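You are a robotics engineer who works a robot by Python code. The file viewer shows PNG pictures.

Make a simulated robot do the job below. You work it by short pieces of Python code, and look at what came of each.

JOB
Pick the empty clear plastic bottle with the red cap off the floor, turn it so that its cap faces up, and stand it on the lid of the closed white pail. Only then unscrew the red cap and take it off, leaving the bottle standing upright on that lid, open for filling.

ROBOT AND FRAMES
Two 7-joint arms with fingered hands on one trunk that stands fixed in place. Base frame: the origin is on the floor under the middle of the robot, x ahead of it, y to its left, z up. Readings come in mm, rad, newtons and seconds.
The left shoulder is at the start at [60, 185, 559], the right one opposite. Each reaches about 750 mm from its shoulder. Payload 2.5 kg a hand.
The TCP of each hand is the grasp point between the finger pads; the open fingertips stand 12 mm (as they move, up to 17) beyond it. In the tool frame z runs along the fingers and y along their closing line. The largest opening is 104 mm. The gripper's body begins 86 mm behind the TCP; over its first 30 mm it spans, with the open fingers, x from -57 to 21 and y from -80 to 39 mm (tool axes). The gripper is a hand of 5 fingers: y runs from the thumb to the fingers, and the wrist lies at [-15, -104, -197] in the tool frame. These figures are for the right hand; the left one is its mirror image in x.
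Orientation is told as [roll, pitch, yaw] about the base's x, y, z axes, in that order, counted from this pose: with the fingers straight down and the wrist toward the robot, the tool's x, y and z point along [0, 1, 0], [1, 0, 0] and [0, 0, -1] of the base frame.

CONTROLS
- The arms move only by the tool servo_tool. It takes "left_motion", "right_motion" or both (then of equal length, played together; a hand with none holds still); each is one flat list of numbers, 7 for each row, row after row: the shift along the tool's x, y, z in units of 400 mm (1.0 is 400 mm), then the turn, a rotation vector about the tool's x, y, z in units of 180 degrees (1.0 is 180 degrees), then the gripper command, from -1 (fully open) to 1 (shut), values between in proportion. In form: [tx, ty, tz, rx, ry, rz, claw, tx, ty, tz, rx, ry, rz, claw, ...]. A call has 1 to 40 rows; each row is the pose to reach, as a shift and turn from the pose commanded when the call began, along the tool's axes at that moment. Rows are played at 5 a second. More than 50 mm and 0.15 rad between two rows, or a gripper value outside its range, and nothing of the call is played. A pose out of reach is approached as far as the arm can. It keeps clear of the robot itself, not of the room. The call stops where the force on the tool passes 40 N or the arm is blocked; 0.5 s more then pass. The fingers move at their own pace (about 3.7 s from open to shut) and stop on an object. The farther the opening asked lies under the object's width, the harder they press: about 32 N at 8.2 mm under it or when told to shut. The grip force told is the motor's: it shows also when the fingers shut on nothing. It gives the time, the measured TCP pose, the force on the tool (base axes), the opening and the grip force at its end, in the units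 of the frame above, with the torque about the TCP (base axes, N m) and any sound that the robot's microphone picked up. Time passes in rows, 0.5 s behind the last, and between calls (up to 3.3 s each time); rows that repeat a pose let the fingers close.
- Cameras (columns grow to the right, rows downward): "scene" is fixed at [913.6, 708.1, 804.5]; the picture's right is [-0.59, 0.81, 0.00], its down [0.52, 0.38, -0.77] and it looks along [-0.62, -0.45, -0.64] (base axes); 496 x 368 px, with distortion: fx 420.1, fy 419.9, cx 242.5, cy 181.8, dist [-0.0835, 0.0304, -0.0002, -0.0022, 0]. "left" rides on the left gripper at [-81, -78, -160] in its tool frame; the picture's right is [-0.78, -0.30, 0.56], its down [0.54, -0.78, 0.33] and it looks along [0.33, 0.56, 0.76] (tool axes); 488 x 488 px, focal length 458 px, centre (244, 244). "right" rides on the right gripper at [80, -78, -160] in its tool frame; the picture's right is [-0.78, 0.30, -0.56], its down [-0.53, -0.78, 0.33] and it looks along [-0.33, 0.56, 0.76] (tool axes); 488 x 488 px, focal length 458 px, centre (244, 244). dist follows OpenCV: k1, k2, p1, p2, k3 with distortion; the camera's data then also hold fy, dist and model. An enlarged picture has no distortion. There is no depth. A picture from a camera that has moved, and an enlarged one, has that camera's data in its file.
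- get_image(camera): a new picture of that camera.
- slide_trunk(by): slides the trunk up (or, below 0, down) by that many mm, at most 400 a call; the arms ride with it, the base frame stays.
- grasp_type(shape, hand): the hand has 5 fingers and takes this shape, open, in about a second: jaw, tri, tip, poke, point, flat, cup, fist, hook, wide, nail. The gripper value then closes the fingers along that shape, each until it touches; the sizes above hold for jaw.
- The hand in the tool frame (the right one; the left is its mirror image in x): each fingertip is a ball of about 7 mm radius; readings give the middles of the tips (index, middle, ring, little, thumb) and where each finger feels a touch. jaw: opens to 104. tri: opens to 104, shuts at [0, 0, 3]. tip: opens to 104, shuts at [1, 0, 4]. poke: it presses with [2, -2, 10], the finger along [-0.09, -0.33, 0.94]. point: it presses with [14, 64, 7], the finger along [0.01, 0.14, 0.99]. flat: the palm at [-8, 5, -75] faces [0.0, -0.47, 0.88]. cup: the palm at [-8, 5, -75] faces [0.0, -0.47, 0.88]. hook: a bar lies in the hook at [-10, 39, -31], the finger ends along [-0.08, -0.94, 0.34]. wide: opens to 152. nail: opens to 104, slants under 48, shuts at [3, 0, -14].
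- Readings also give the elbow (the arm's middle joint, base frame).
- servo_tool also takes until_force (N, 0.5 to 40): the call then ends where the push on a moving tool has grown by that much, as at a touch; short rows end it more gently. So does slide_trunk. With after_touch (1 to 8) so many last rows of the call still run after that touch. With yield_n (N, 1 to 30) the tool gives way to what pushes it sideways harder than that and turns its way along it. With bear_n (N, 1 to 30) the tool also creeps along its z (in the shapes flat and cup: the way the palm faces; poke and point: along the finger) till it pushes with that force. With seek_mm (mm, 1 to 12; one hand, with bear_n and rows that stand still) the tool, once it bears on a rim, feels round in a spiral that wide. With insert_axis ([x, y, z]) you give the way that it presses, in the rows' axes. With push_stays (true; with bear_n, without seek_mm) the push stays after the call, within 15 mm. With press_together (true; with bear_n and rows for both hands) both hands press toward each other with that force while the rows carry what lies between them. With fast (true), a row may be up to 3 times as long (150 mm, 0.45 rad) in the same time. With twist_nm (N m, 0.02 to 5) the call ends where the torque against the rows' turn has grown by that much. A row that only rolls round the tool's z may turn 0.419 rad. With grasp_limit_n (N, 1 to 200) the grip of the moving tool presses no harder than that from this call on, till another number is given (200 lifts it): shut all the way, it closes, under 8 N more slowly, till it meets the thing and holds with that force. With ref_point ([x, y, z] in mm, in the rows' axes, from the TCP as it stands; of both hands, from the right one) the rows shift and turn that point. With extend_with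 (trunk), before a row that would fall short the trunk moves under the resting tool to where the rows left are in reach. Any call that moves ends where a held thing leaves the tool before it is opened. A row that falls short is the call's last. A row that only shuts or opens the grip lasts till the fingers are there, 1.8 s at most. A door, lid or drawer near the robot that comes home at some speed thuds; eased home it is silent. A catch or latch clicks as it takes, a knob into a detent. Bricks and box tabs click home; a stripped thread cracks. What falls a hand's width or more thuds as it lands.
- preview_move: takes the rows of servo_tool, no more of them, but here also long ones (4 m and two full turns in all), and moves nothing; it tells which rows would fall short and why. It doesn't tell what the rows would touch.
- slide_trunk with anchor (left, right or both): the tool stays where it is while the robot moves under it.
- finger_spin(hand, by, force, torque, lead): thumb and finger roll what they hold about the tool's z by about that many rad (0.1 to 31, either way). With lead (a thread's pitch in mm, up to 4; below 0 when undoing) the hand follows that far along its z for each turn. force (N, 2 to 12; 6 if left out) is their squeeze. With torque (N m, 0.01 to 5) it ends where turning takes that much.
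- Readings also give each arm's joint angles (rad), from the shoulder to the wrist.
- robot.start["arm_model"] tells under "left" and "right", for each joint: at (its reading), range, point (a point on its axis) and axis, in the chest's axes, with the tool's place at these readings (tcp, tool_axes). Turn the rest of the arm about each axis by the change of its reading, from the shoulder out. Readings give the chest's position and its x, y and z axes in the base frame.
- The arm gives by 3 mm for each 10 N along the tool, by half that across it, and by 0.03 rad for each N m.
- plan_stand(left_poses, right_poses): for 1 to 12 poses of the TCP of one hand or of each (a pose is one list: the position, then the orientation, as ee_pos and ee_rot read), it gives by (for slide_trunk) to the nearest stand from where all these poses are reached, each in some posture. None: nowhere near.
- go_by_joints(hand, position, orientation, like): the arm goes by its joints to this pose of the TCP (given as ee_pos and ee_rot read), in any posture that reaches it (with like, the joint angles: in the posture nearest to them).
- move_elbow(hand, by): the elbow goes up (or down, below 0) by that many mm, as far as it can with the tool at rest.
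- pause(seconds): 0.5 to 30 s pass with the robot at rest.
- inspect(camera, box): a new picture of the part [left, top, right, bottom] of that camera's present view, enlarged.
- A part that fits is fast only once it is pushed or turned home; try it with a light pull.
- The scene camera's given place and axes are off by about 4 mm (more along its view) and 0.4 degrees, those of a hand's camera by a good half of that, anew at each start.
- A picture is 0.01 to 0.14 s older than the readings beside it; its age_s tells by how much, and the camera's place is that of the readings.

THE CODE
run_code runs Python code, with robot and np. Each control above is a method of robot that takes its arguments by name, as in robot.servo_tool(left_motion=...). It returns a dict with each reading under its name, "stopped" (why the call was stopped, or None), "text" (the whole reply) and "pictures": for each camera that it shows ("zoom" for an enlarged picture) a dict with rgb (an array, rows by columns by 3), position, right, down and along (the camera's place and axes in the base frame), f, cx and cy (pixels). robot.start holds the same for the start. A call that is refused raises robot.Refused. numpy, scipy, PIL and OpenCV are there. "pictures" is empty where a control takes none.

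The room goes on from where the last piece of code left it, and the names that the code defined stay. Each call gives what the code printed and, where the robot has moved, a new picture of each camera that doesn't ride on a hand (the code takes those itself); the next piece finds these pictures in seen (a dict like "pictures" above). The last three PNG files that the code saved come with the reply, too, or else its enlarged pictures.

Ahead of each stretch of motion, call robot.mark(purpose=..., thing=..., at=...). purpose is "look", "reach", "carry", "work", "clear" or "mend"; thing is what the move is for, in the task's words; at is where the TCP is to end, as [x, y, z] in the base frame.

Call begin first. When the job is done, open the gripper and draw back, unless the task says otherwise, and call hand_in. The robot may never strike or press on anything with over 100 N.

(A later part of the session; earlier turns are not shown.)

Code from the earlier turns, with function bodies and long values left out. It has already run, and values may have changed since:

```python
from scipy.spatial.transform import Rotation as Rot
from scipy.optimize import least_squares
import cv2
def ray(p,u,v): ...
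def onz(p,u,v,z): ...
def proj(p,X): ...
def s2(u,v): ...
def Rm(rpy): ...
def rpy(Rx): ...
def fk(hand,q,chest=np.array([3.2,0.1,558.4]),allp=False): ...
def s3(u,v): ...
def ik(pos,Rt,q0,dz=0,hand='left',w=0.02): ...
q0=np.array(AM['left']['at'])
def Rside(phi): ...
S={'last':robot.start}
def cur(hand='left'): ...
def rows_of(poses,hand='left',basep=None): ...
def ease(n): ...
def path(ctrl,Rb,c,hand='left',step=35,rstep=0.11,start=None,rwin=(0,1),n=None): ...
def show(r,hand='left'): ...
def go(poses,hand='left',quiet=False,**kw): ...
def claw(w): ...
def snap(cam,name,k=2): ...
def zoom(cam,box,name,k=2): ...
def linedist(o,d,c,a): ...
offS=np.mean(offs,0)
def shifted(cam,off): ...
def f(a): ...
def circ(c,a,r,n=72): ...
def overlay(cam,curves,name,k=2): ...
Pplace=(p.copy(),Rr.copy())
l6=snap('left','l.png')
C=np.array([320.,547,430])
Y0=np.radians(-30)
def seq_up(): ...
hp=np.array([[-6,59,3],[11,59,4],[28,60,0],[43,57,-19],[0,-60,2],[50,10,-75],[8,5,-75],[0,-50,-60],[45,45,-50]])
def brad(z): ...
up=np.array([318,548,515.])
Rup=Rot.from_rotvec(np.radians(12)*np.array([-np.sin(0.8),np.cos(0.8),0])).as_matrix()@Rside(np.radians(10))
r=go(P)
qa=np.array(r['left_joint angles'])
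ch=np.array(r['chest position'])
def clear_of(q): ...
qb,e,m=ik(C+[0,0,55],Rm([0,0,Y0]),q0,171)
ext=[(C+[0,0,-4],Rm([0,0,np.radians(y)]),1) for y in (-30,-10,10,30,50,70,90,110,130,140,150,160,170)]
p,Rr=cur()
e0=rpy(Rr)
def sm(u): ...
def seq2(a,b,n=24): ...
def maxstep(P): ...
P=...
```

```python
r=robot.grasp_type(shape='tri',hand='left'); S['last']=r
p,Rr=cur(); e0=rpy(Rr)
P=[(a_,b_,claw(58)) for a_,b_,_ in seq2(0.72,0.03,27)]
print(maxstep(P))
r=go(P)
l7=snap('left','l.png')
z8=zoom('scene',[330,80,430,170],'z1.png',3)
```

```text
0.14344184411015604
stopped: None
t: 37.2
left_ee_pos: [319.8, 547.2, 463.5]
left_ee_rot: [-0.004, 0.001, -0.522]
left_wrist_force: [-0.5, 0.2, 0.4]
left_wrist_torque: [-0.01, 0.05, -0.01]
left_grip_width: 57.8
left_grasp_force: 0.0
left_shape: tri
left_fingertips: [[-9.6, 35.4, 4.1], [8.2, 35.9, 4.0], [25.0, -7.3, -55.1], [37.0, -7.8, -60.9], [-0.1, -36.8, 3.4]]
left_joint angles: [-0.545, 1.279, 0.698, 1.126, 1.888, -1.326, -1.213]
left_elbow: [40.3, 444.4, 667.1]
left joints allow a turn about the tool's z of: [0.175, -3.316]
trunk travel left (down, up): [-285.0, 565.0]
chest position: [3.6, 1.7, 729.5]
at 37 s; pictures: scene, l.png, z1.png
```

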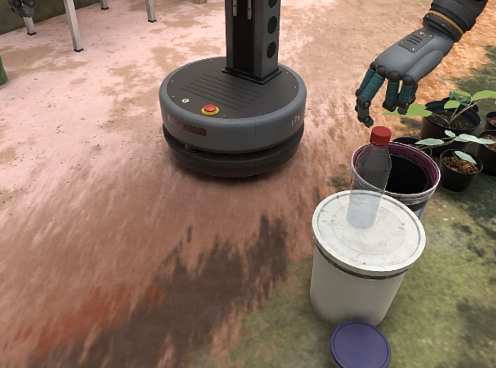

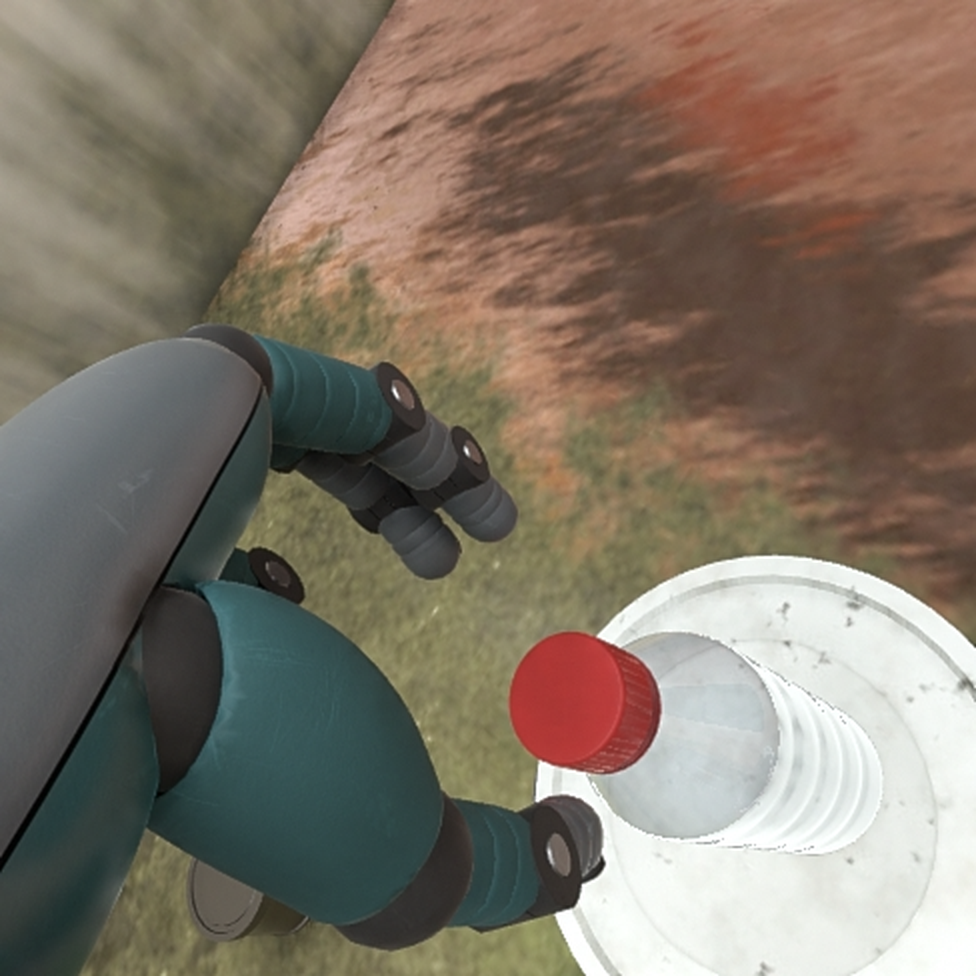

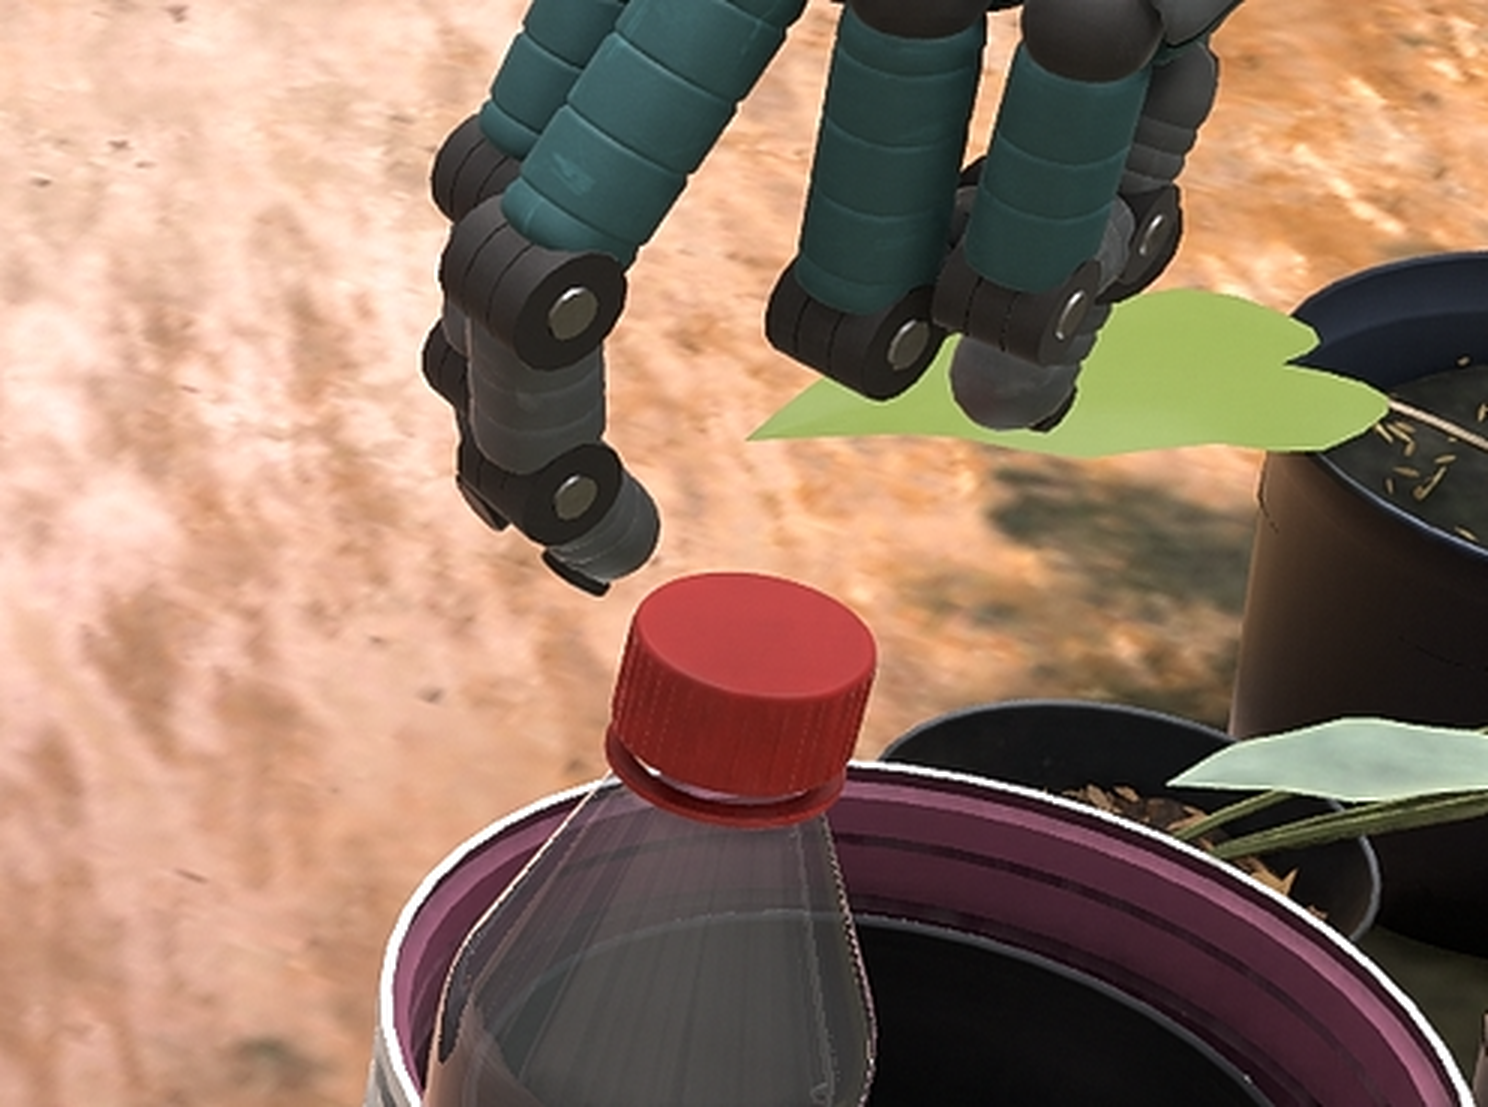

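```python
def tri(rays):
    A=np.zeros((3,3)); b=np.zeros(3)
    for o,d in rays: M=np.eye(3)-np.outer(d,d); A+=M; b+=M@o
    X=np.linalg.solve(A,b); return X,[round(float(np.linalg.norm(np.cross(X-o,d))),2) for o,d in rays]
p,Rr=cur(); tips=np.array(S['last']['left_fingertips'])@Rr.T+p
offs=[]
for i,q in ((0,(490,515)),(1,(434,552)),(4,(570,853))):
    o,d=ray(l7,*s2(*q)); e=tips[i]-o; e=e-d*(e@d); offs.append(e); print('L',i,Rr.T@e)
offL=np.mean(offs,0); offLt=Rr.T@offL
offs=[]
for i,q in ((1,(610,527)),(4,(1010,372))):
    o,d=ray(z8,*s3(*q)); e=tips[i]-o; e=e-d*(e@d); offs.append(e); print('S',i,e)
offS2=np.mean(offs,0)
print(tri([ray(shifted(l7,offL),*s2(567,699)),ray(shifted(z8,offS2),*s3(753,635))]))
print(tri([ray(l7,*s2(567,699)),ray(shifted(z8,offS),*s3(753,635))]))
l6c=shifted(l6,Pplace[1]@offLt)
for nm,a_,b_ in (('raw',l6,l7),('corr',l6c,shifted(l7,offL))):
    obs=[(a_,s2(*q)) for q in [(831,366),(897,317),(946,509),(975,490)]]+[(b_,s2(*q)) for q in [(596,637),(636,658),(562,766),(595,774)]]
    r=least_squares(lambda a:[linedist(*ray(cam,*q),np.array([a[0],a[1],420]),np.array([0,0,1.]))-a[2] for cam,q in obs],[320,547,16]); print(nm,r.x,r.fun)
    o,d=ray(b_,*s2(567,699)); t=((r.x[:2]-o[:2])@d[:2])/(d[:2]@d[:2]); print('top z',(o+d*t)[2])
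    o,d=ray(a_,*s2(906,314)); t=((r.x[:2]-o[:2])@d[:2])/(d[:2]@d[:2]); print('top z side',(o+d*t)[2])
zb0=zoom('scene',[355,115,410,160],'z1.png',2)
zbase0=zoom('scene',[330,170,400,235],'z2.png',2)
lz0=zoom('left',[245,290,455,450],'l.png',2)
```

```text
L 0 [-0.846  1.889 -0.921]
L 1 [-0.143  2.034 -1.323]
L 4 [ 0.079  4.085 -0.987]
S 1 [ 3.679 -6.908 -2.717]
S 4 [ 2.923 -6.009 -2.979]
(array([321.005, 548.981, 429.967]), [0.14, 0.14])
(array([319.689, 550.222, 427.631]), [0.46, 0.46])
raw [321.619 551.055  16.014] [-0.107  0.245  0.105 -0.001  0.271 -0.379 -0.192  0.058]
top z 424.106050777181
top z side 427.0530320531613
corr [307.217 544.248  14.102] [ 0.478  0.799  0.502  0.404 -0.196 -0.748 -0.727 -0.513]
top z 454.84056270183396
top z side 424.97563277605803
at 37 s; pictures: z1.png, z2.png, l.png
```

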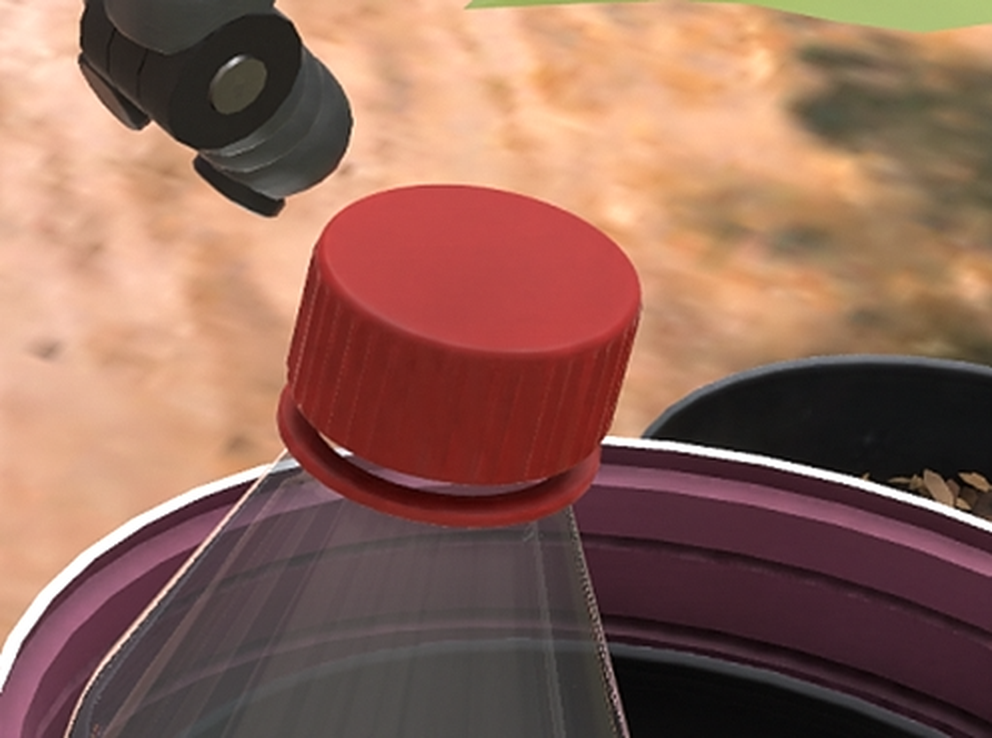

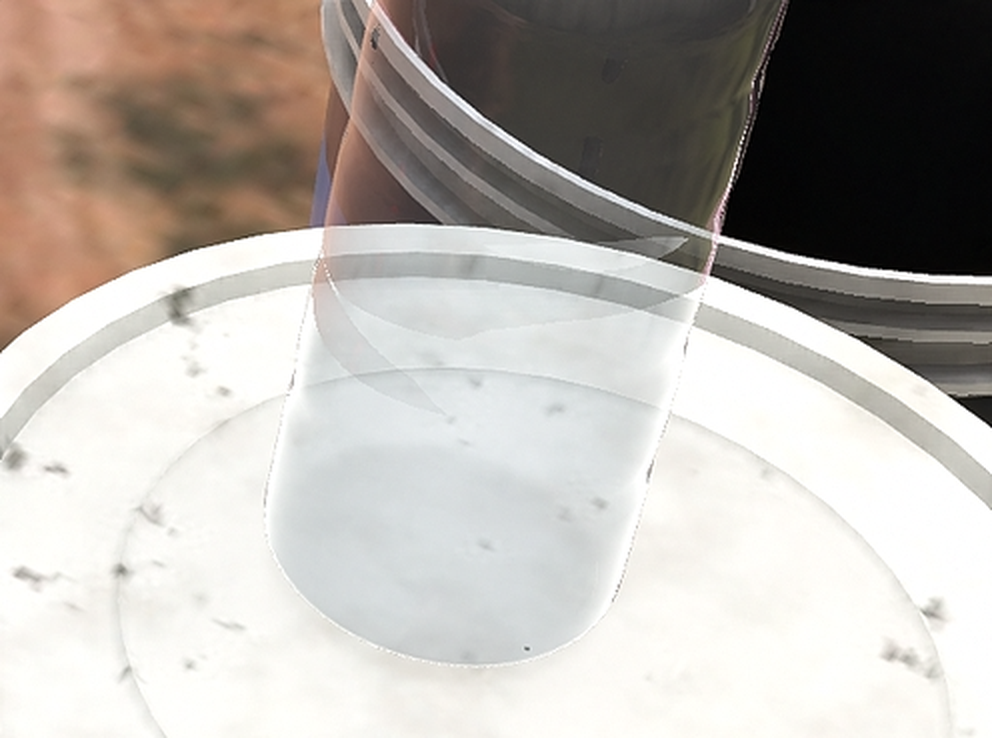

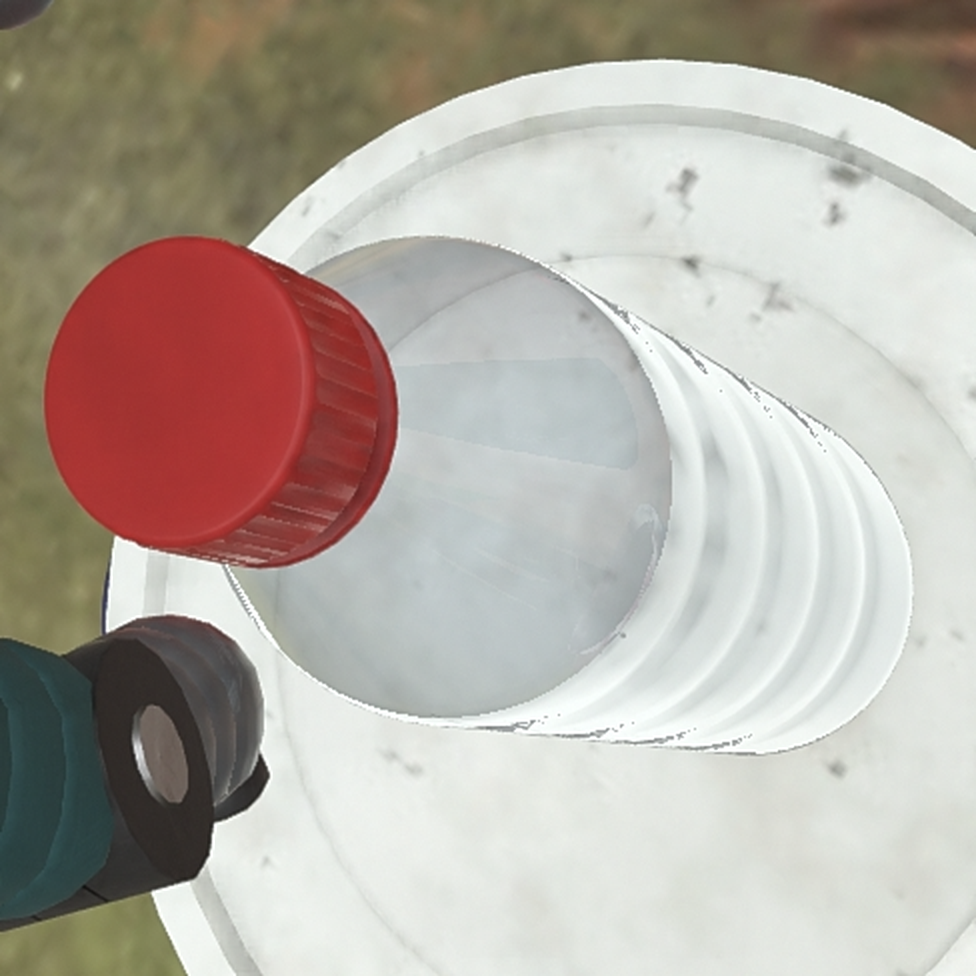

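```python
C=np.array([321.,549.3,428.7])
RY0=Rm([0,0,Y0])
tg=C+[0,0,-3]-RY0@[-0.5,-0.5,0]
robot.mark(purpose='reach',thing='the red cap',at=tg.tolist())
r=go(path([tg+[0,0,15],tg],RY0,claw(46),n=6),quiet=True); print(r['left_ee_pos'],r['left_fingertips'])
zb1=zoom('scene',[355,115,410,160],'z2.png',2)
l8=snap('left','l.png')
```

```text
[321.5, 549.2, 424.7] [[-9.1, 30.6, 3.7], [9.1, 29.6, 4.1], [25.0, -7.3, -55.1], [35.8, -7.7, -61.6], [-1.4, -30.6, 2.3]]
at 39 s; pictures: scene, z2.png, l.png
```

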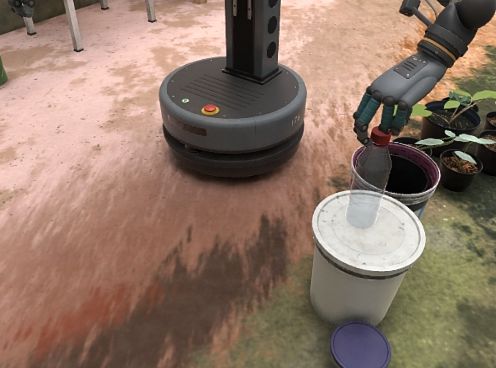

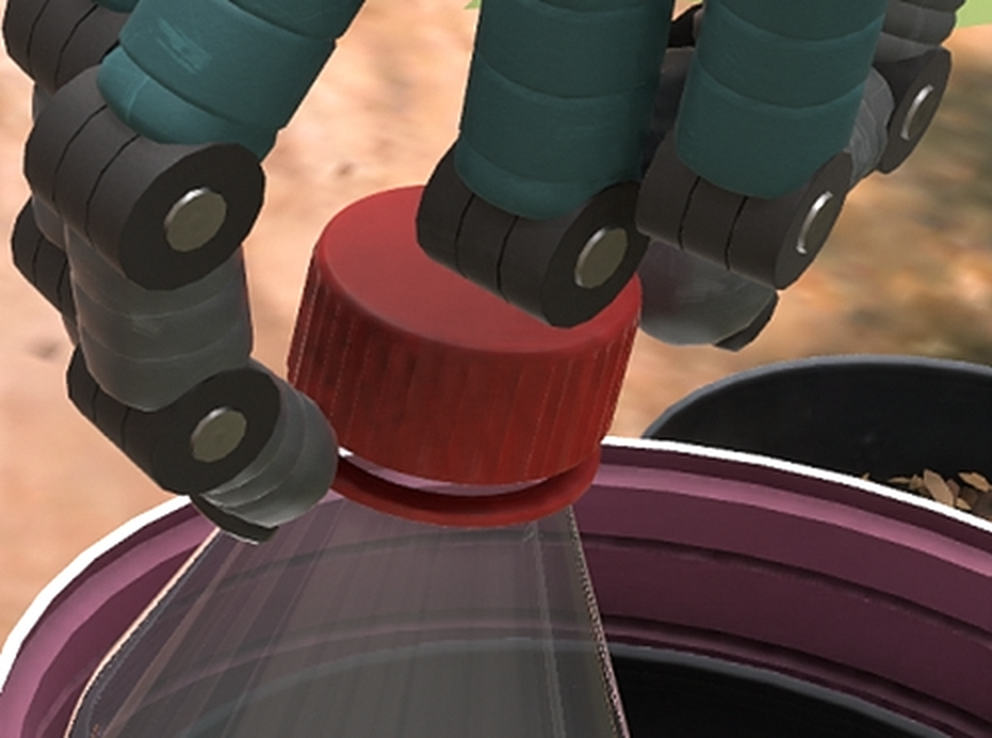

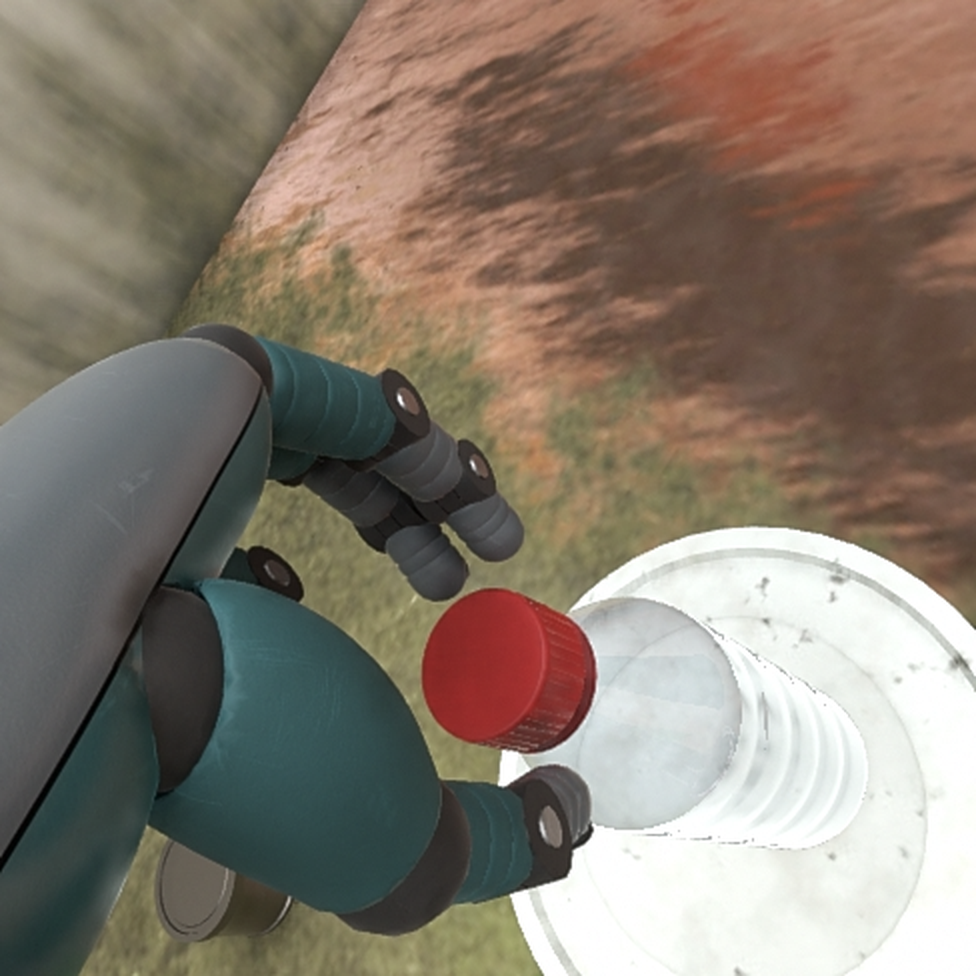

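```python
r=robot.servo_tool(left_motion=[0,0,-2/400,0,0,0,claw(42), 0,0,-2/400,0,0,0,claw(36), 0,0,-2/400,0,0,0,1],grasp_limit_n=200); S['last']=r; show(r)
zb2=zoom('scene',[355,115,410,160],'z1.png',2)
zbase1=zoom('scene',[330,170,400,235],'z2.png',2)
l9=snap('left','l.png')
```

```text
stopped: None
t: 40.4
left_ee_pos: [321.8, 549.0, 427.4]
left_ee_rot: [0.002, -0.002, -0.522]
left_wrist_force: [0.2, 0.4, -0.3]
left_mean force: [0.07, 0.24, 0.13]
left_wrist_torque: [0.05, 0.0, 0.02]
left_grip_width: 24.6
left_grasp_force: 31.6
left_shape: tri
left_fingertips: [[-9.0, 19.4, 3.4], [9.7, 20.1, 3.4], [23.5, -6.6, -61.7], [36.3, -9.3, -66.6], [-1.5, -17.3, 2.6]]
left_touch: [[-6.9, 16.4, 3.4], [7.1, 16.6, 3.2], -, -, [-0.8, -12.1, 2.2]]
left_joint angles: [-0.483, 1.285, 0.499, 1.059, 1.976, -1.22, -1.309]
left_elbow: [43.8, 446.4, 659.7]
left joints allow a turn about the tool's z of: [0.175, -3.142]
trunk travel left (down, up): [-285.0, 565.0]
chest position: [3.6, 1.8, 729.8]
at 40 s; pictures: scene, z1.png, z2.png, l.png
```

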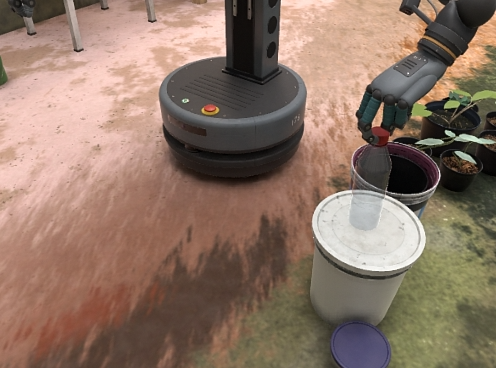

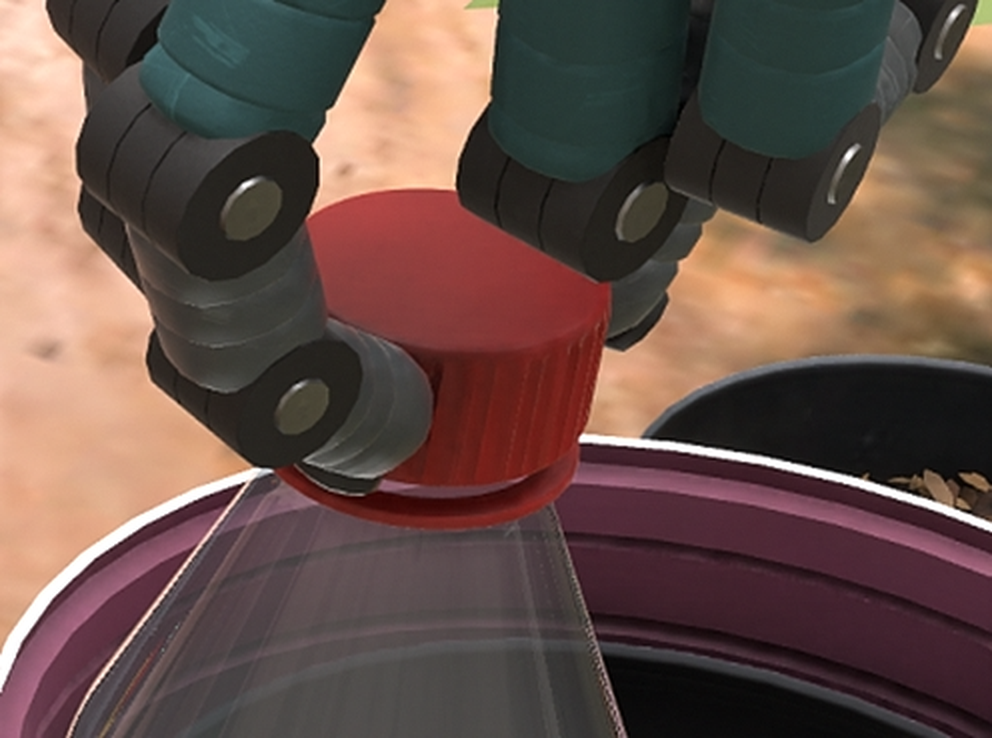

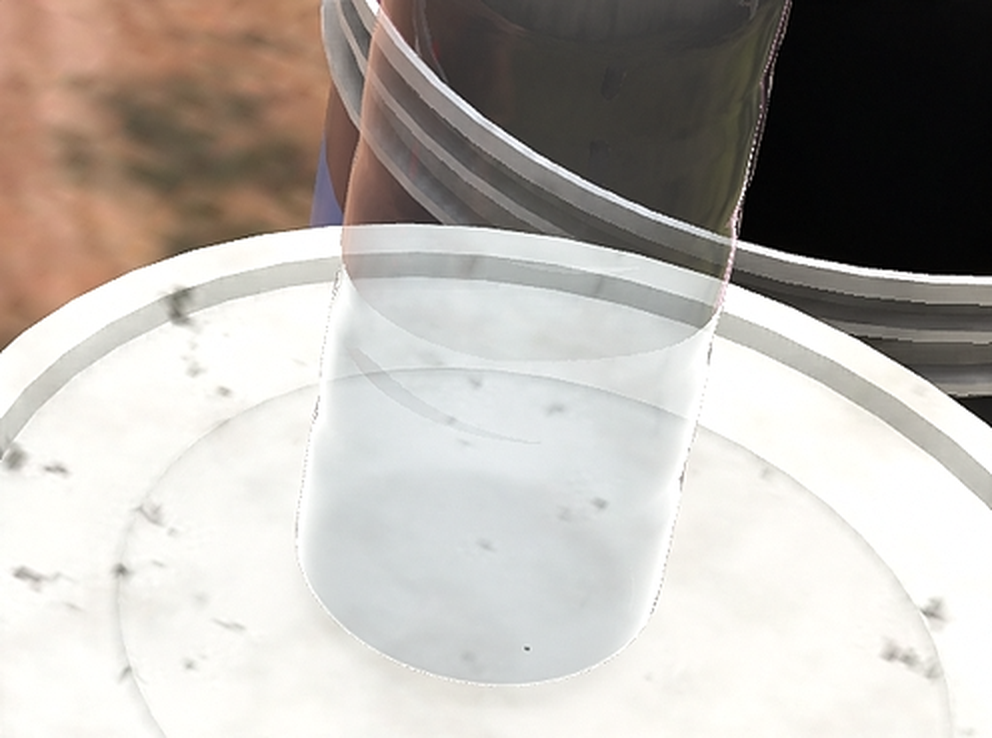

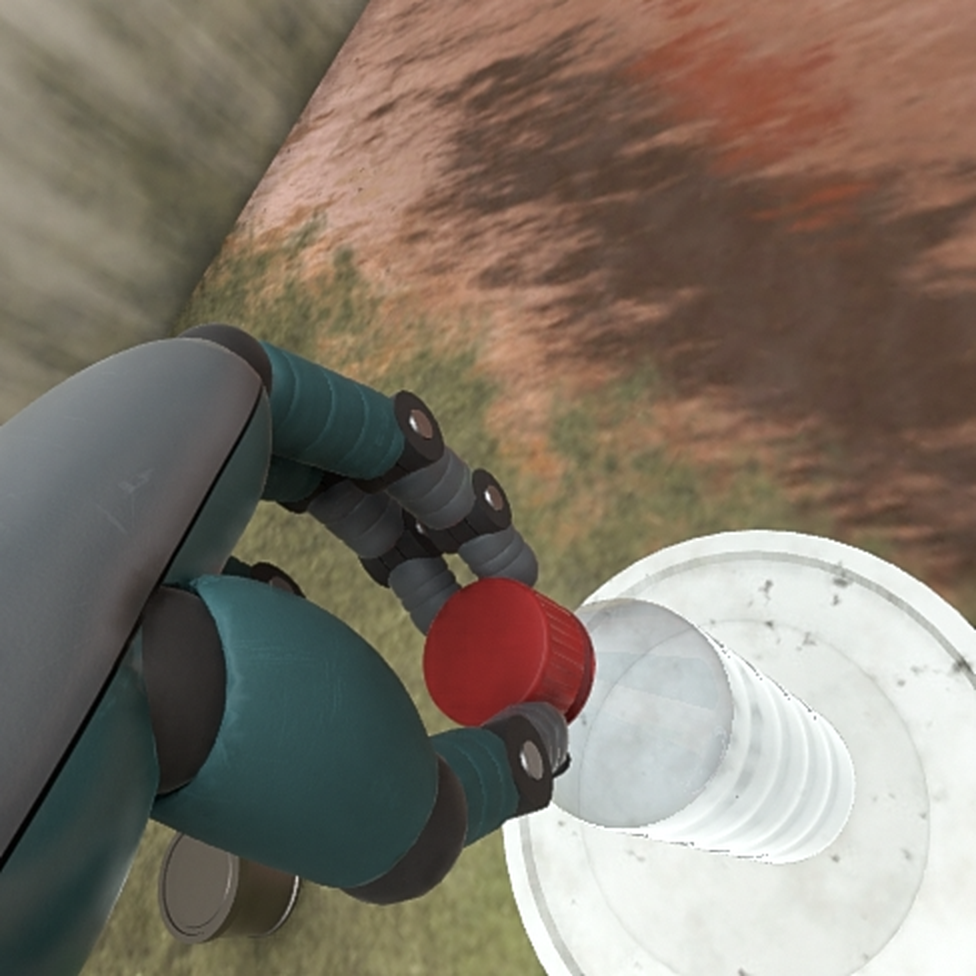

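```python
def fit_base(cam,pts,z=229,rr=None):
    Pp=np.array([onz(shifted(cam,offS2),*s2(*q),z) for q in pts])
    r=least_squares(lambda a:np.hypot(Pp[:,0]-a[0],Pp[:,1]-a[1])-(rr or a[2]),[320,549,29]); return r.x,np.abs(r.fun).max()
b0=fit_base(zbase0,[(268,545),(295,600),(370,648),(470,667),(560,650),(607,610)],rr=29)
b1=fit_base(zbase1,[(298,562),(325,618),(400,667),(500,686),(595,668),(647,625)],rr=29)
print(b0,b1)
def ring_pts(cam):
    im=cam['rgb'].astype(float); m=(im[...,0]>2.2*im[...,1])&(im[...,0]>2.2*im[...,2])&(im[...,0]>60)
    n,lab,st,_=cv2.connectedComponentsWithStats(m.astype(np.uint8)); m=np.isin(lab,[i for i in range(1,n) if st[i,4]>150])
    ys,xs=np.nonzero(m); ymax=ys.max(); xc=xs[ys>=ymax-1].mean()
    return [(x,np.nonzero(m[:,x])[0].max()) for x in range(int(xc-75),int(xc+55),3) if m[:,x].any()]
def fit_ring(cam,z=407):
    Pp=np.array([onz(shifted(cam,offS2),*q,z) for q in ring_pts(cam)])
    r=least_squares(lambda a:np.hypot(Pp[:,0]-a[0],Pp[:,1]-a[1])-16.2,[320,549],loss='soft_l1',f_scale=0.2); return r.x,np.median(np.abs(r.fun))
r0=fit_ring(zb0); r1=fit_ring(zb2); print(r0,r1)
print('base shift',b1[0][:2]-b0[0][:2],'ring shift',r1[0]-r0[0])
```

```text
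(array([319.67 , 549.518,  29.   ]), np.float64(0.7078094932551195)) (array([320.669, 555.923,  29.   ]), np.float64(1.3247007273189517))
(array([316.556, 548.26 ]), np.float64(0.07811555511778678)) (array([318.837, 545.904]), np.float64(0.13847876258420477))
base shift [0.999 6.405] ring shift [ 2.282 -2.356]
at 40 s; pictures: none, as the robot has not moved
```

```python
def wrench(r):
    F=np.array(r.get('left_mean force',r['left_wrist_force'])); T=np.array(r['left_wrist_torque'])*1000; p=np.array(r['left_ee_pos']); h=p[2]-227
    cop=np.array([(-T[1]-h*F[0])/F[2],(T[0]-h*F[1])/F[2]]) if F[2]>2 else None
    print('t',r['t'],'stop',r['stopped'],'pos',r['left_ee_pos'],'rot',r['left_ee_rot'],'F',F,'T',T/1000,'cop',cop,'w',r['left_grip_width'],r['left_grasp_force'])
    print('   tips',[r['left_fingertips'][i] for i in (0,1,4)],'touch',r.get('left_touch'),[l for l in r['text'].split('\n') if 'sound' in l or 'heard' in l])
def look3():
    a=zoom('scene',[355,115,410,160],'z1.png',2); b=zoom('scene',[330,170,400,235],'z2.png',2); c_=snap('left','l.png'); return a,b,c_
p,Rr=cur()
aa=np.array([0.008,-0.049,1]); aa/=np.linalg.norm(aa)
v=np.cross(aa,[0,0,1]); piv=np.array([322.7,556,227])
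robot.mark(purpose='work',thing='the red cap: press the bottle on the lid and unscrew',at=[320,558,421])
P=[]
for k,dz in ((0.25,0),(0.5,0.3),(0.75,0.6),(1,1.2),(1,2.5),(1,4),(1,5.5),(1,5.5),(1,5.5)):
    Rc=Rot.from_rotvec(v*k).as_matrix(); P.append((piv+Rc@(p-piv)-[0,0,dz],Rc@Rr,1))
r=go(P,quiet=True); wrench(r)
za,zb_,lc=look3(); print(fit_ring(za)[0]-r0[0])
```

```text
t 42.4 stop None pos [321.5, 559.0, 425.8] rot [-0.035, -0.037, -0.529] F [-0.61  0.46  6.98] T [ 0.01 -0.02 -0.01] cop [ 20.239 -11.669] w 24.6 31.9
   tips [[-8.6, 20.4, 3.5], [9.7, 20.1, 3.4], [-1.5, -17.3, 2.6]] touch [[-6.9, 16.5, 3.5], [8.3, 15.9, 3.1], None, None, [-0.9, -13.5, 1.3]] []
[3.366 7.866]
at 42 s; pictures: scene, z1.png, z2.png, l.png
```

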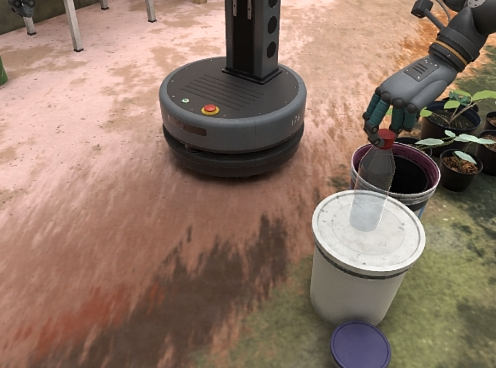

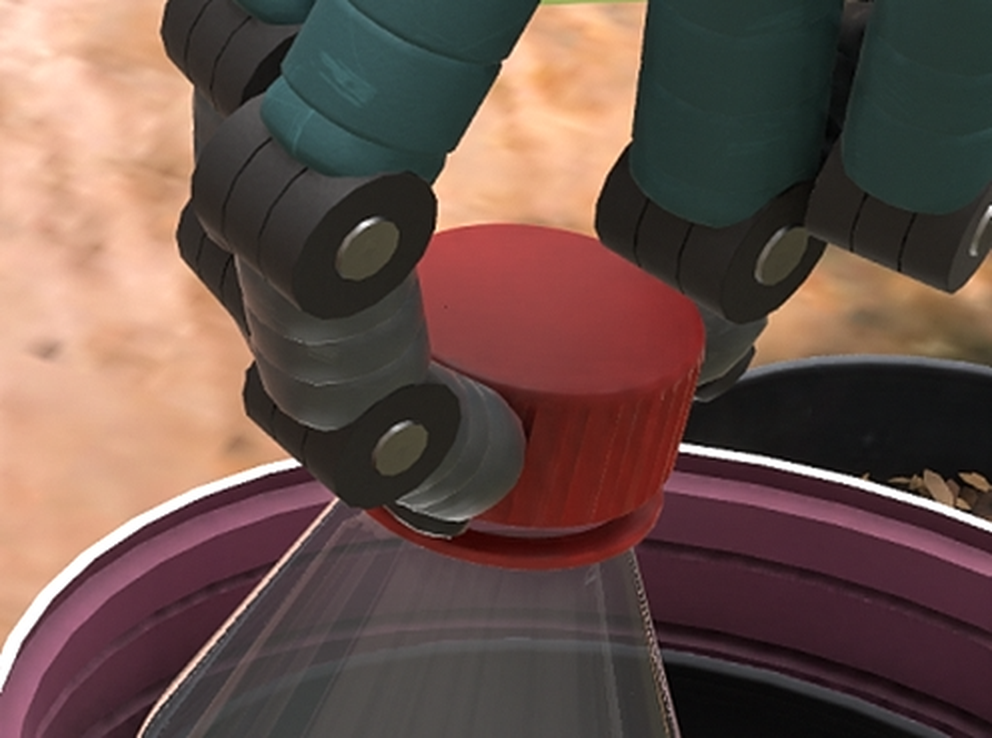

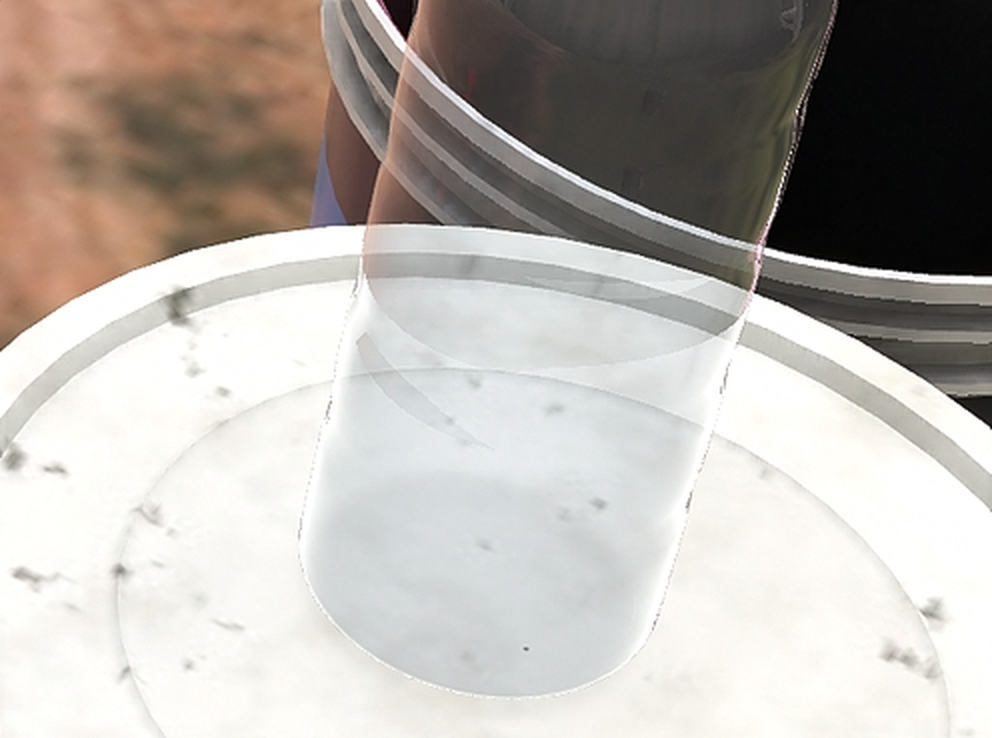

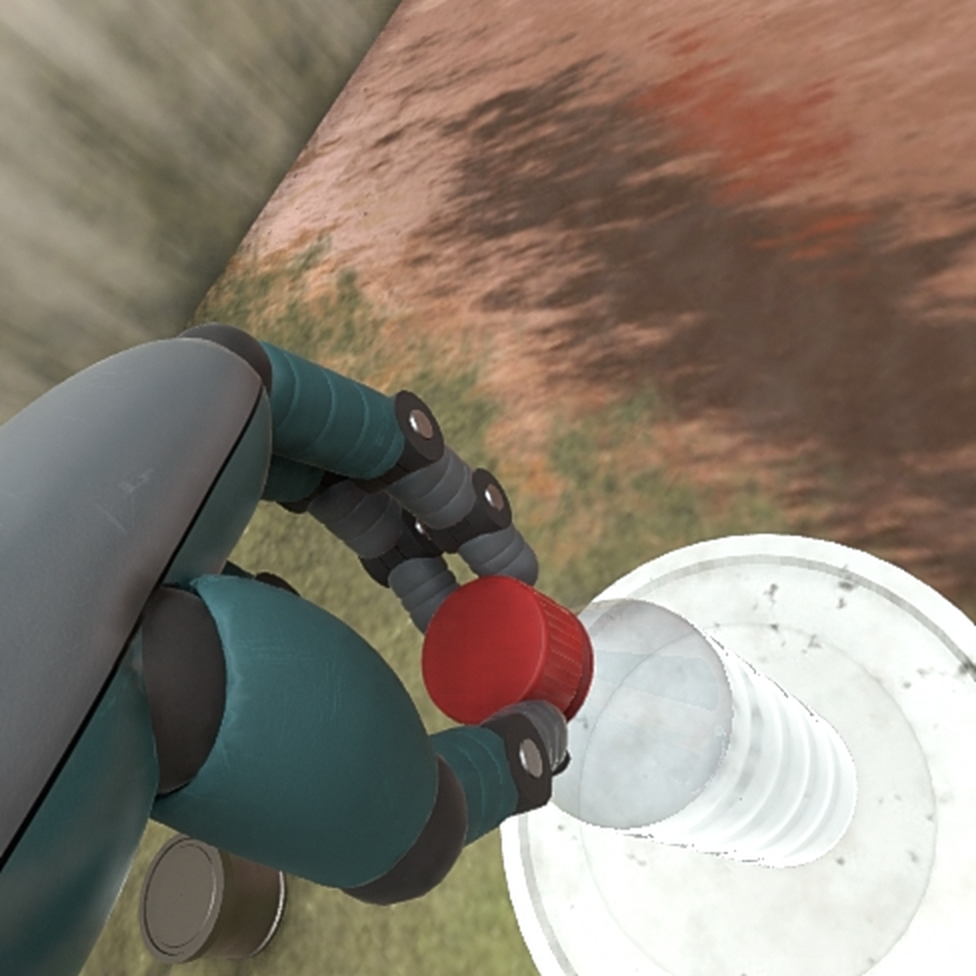

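```python
print(fit_base(zb_,[(303,570),(330,630),(405,679),(510,698),(600,680),(650,632)],rr=29)[0][:2]-b0[0][:2])
def nudge(d,n=3,hold=3):
    p,Rr=cur(); d=np.array(d,float)
    r=go([(p+d*min(1,i/n),Rr,1) for i in range(1,n+hold)],quiet=True); wrench(r); return r
r=nudge([-0.6,0.35,-6.5],n=4)
za,zb_,lc=look3(); print(fit_ring(za)[0]-r0[0])
```

```text
[3.029 8.039]
t 43.7 stop None pos [323.0, 559.1, 424.4] rot [-0.031, -0.044, -0.529] F [-1.38  0.38 17.44] T [-0.02  0.    0.01] cop [15.62  -5.448] w 24.8 32.3
   tips [[-8.5, 20.2, 2.8], [9.7, 20.1, 3.4], [-0.2, -17.2, 1.6]] touch [[-6.3, 16.6, 3.2], [8.4, 15.5, 2.6], None, None, [0.6, -13.6, 2.0]] []
[4.357 8.157]
at 44 s; pictures: scene, z1.png, z2.png, l.png
```

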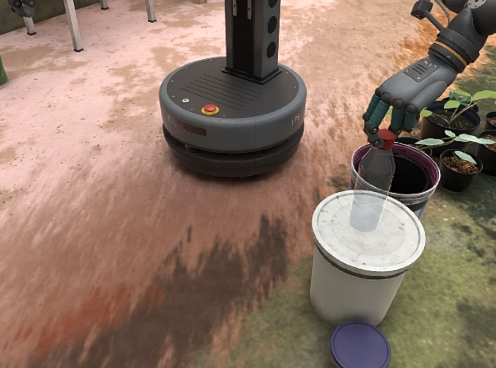

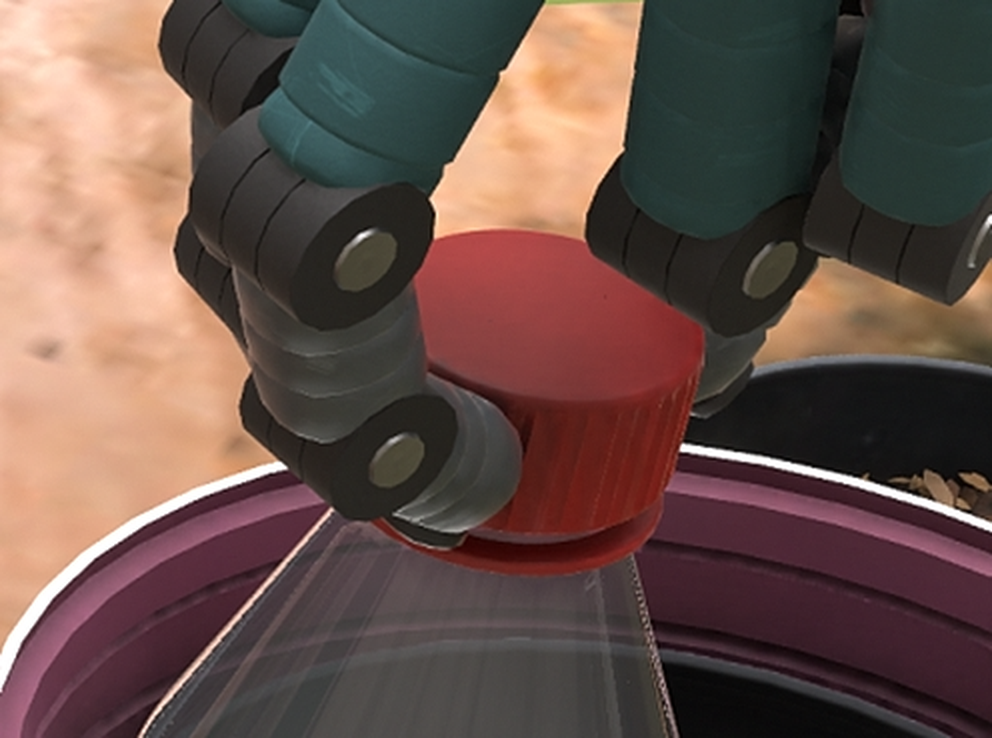

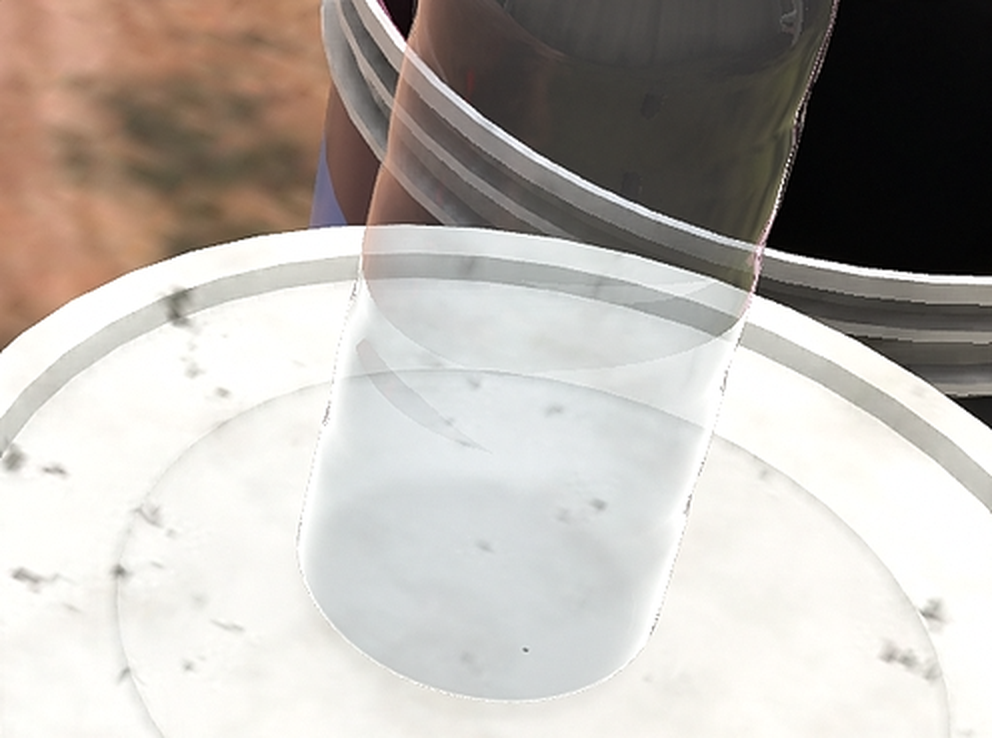

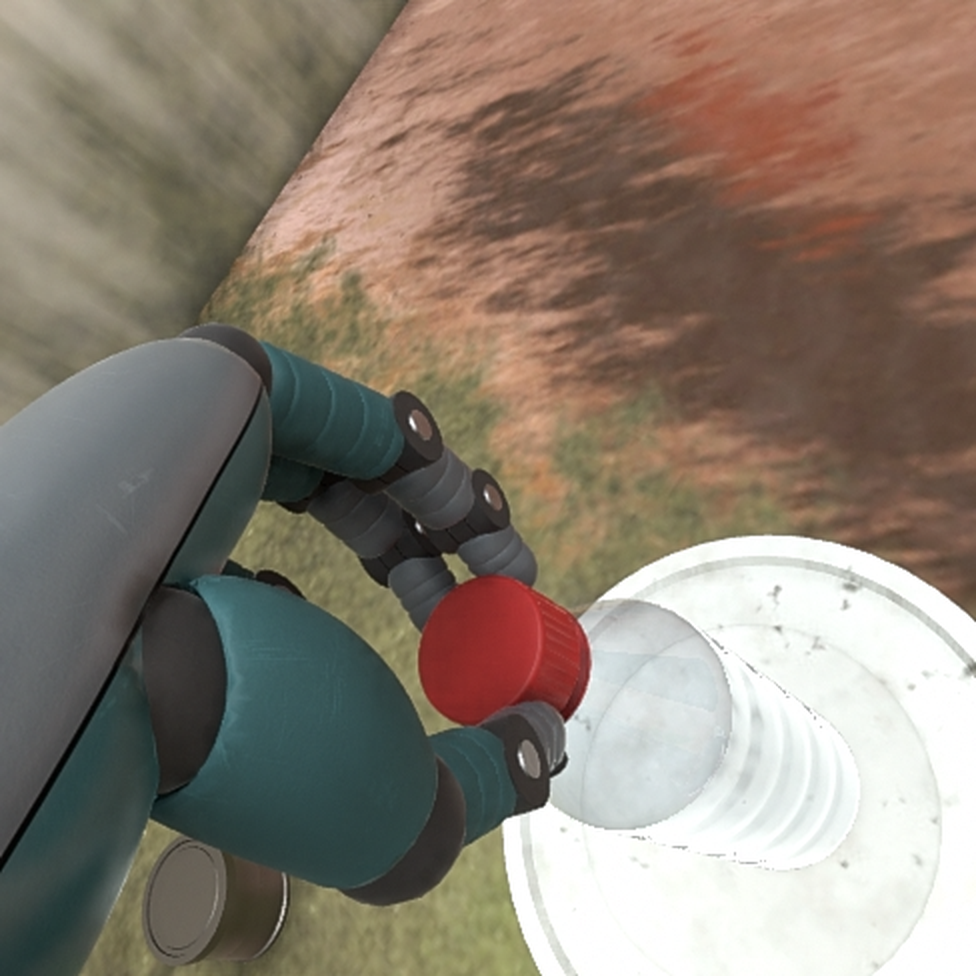

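```python
def turn(deg,d=(0,0,0),off=(-0.5,7.0),dps=4,hold=3,dfrac=0.4,**kw):
    p,Rr=cur(); d=np.array(d,float); piv=p+Rr@[off[0],off[1],3]; n=int(np.ceil(abs(deg)/dps)); P=[]
    for i in range(1,n+hold):
        k=min(1,i/n); Rc=Rot.from_rotvec([0,0,np.radians(deg)*k]).as_matrix()
        P.append((piv+Rc@(p-piv)+d*min(1,k/dfrac),Rc@Rr,1))
    r=go(P,quiet=True,**kw); wrench(r); return r
r=turn(10,d=(-1.8,0.5,-3),dps=2)
za,zb_,lc=look3(); print(fit_ring(za)[0]-r0[0])
```

```text
t 45.3 stop None pos [322.7, 558.8, 422.9] rot [-0.026, -0.051, -0.353] F [ 0.25 -1.29 19.86] T [ 0.01 -0.06 -0.07] cop [ 0.555 13.228] w 25.6 31.9
   tips [[-9.0, 20.5, 2.4], [10.7, 21.4, 3.0], [0.5, -16.2, 0.5]] touch [[-5.5, 17.7, 3.0], [7.6, 16.8, 3.4], None, None, [0.9, -12.5, 1.4]] []
[28.426 29.274]
at 45 s; pictures: scene, z1.png, z2.png, l.png
```

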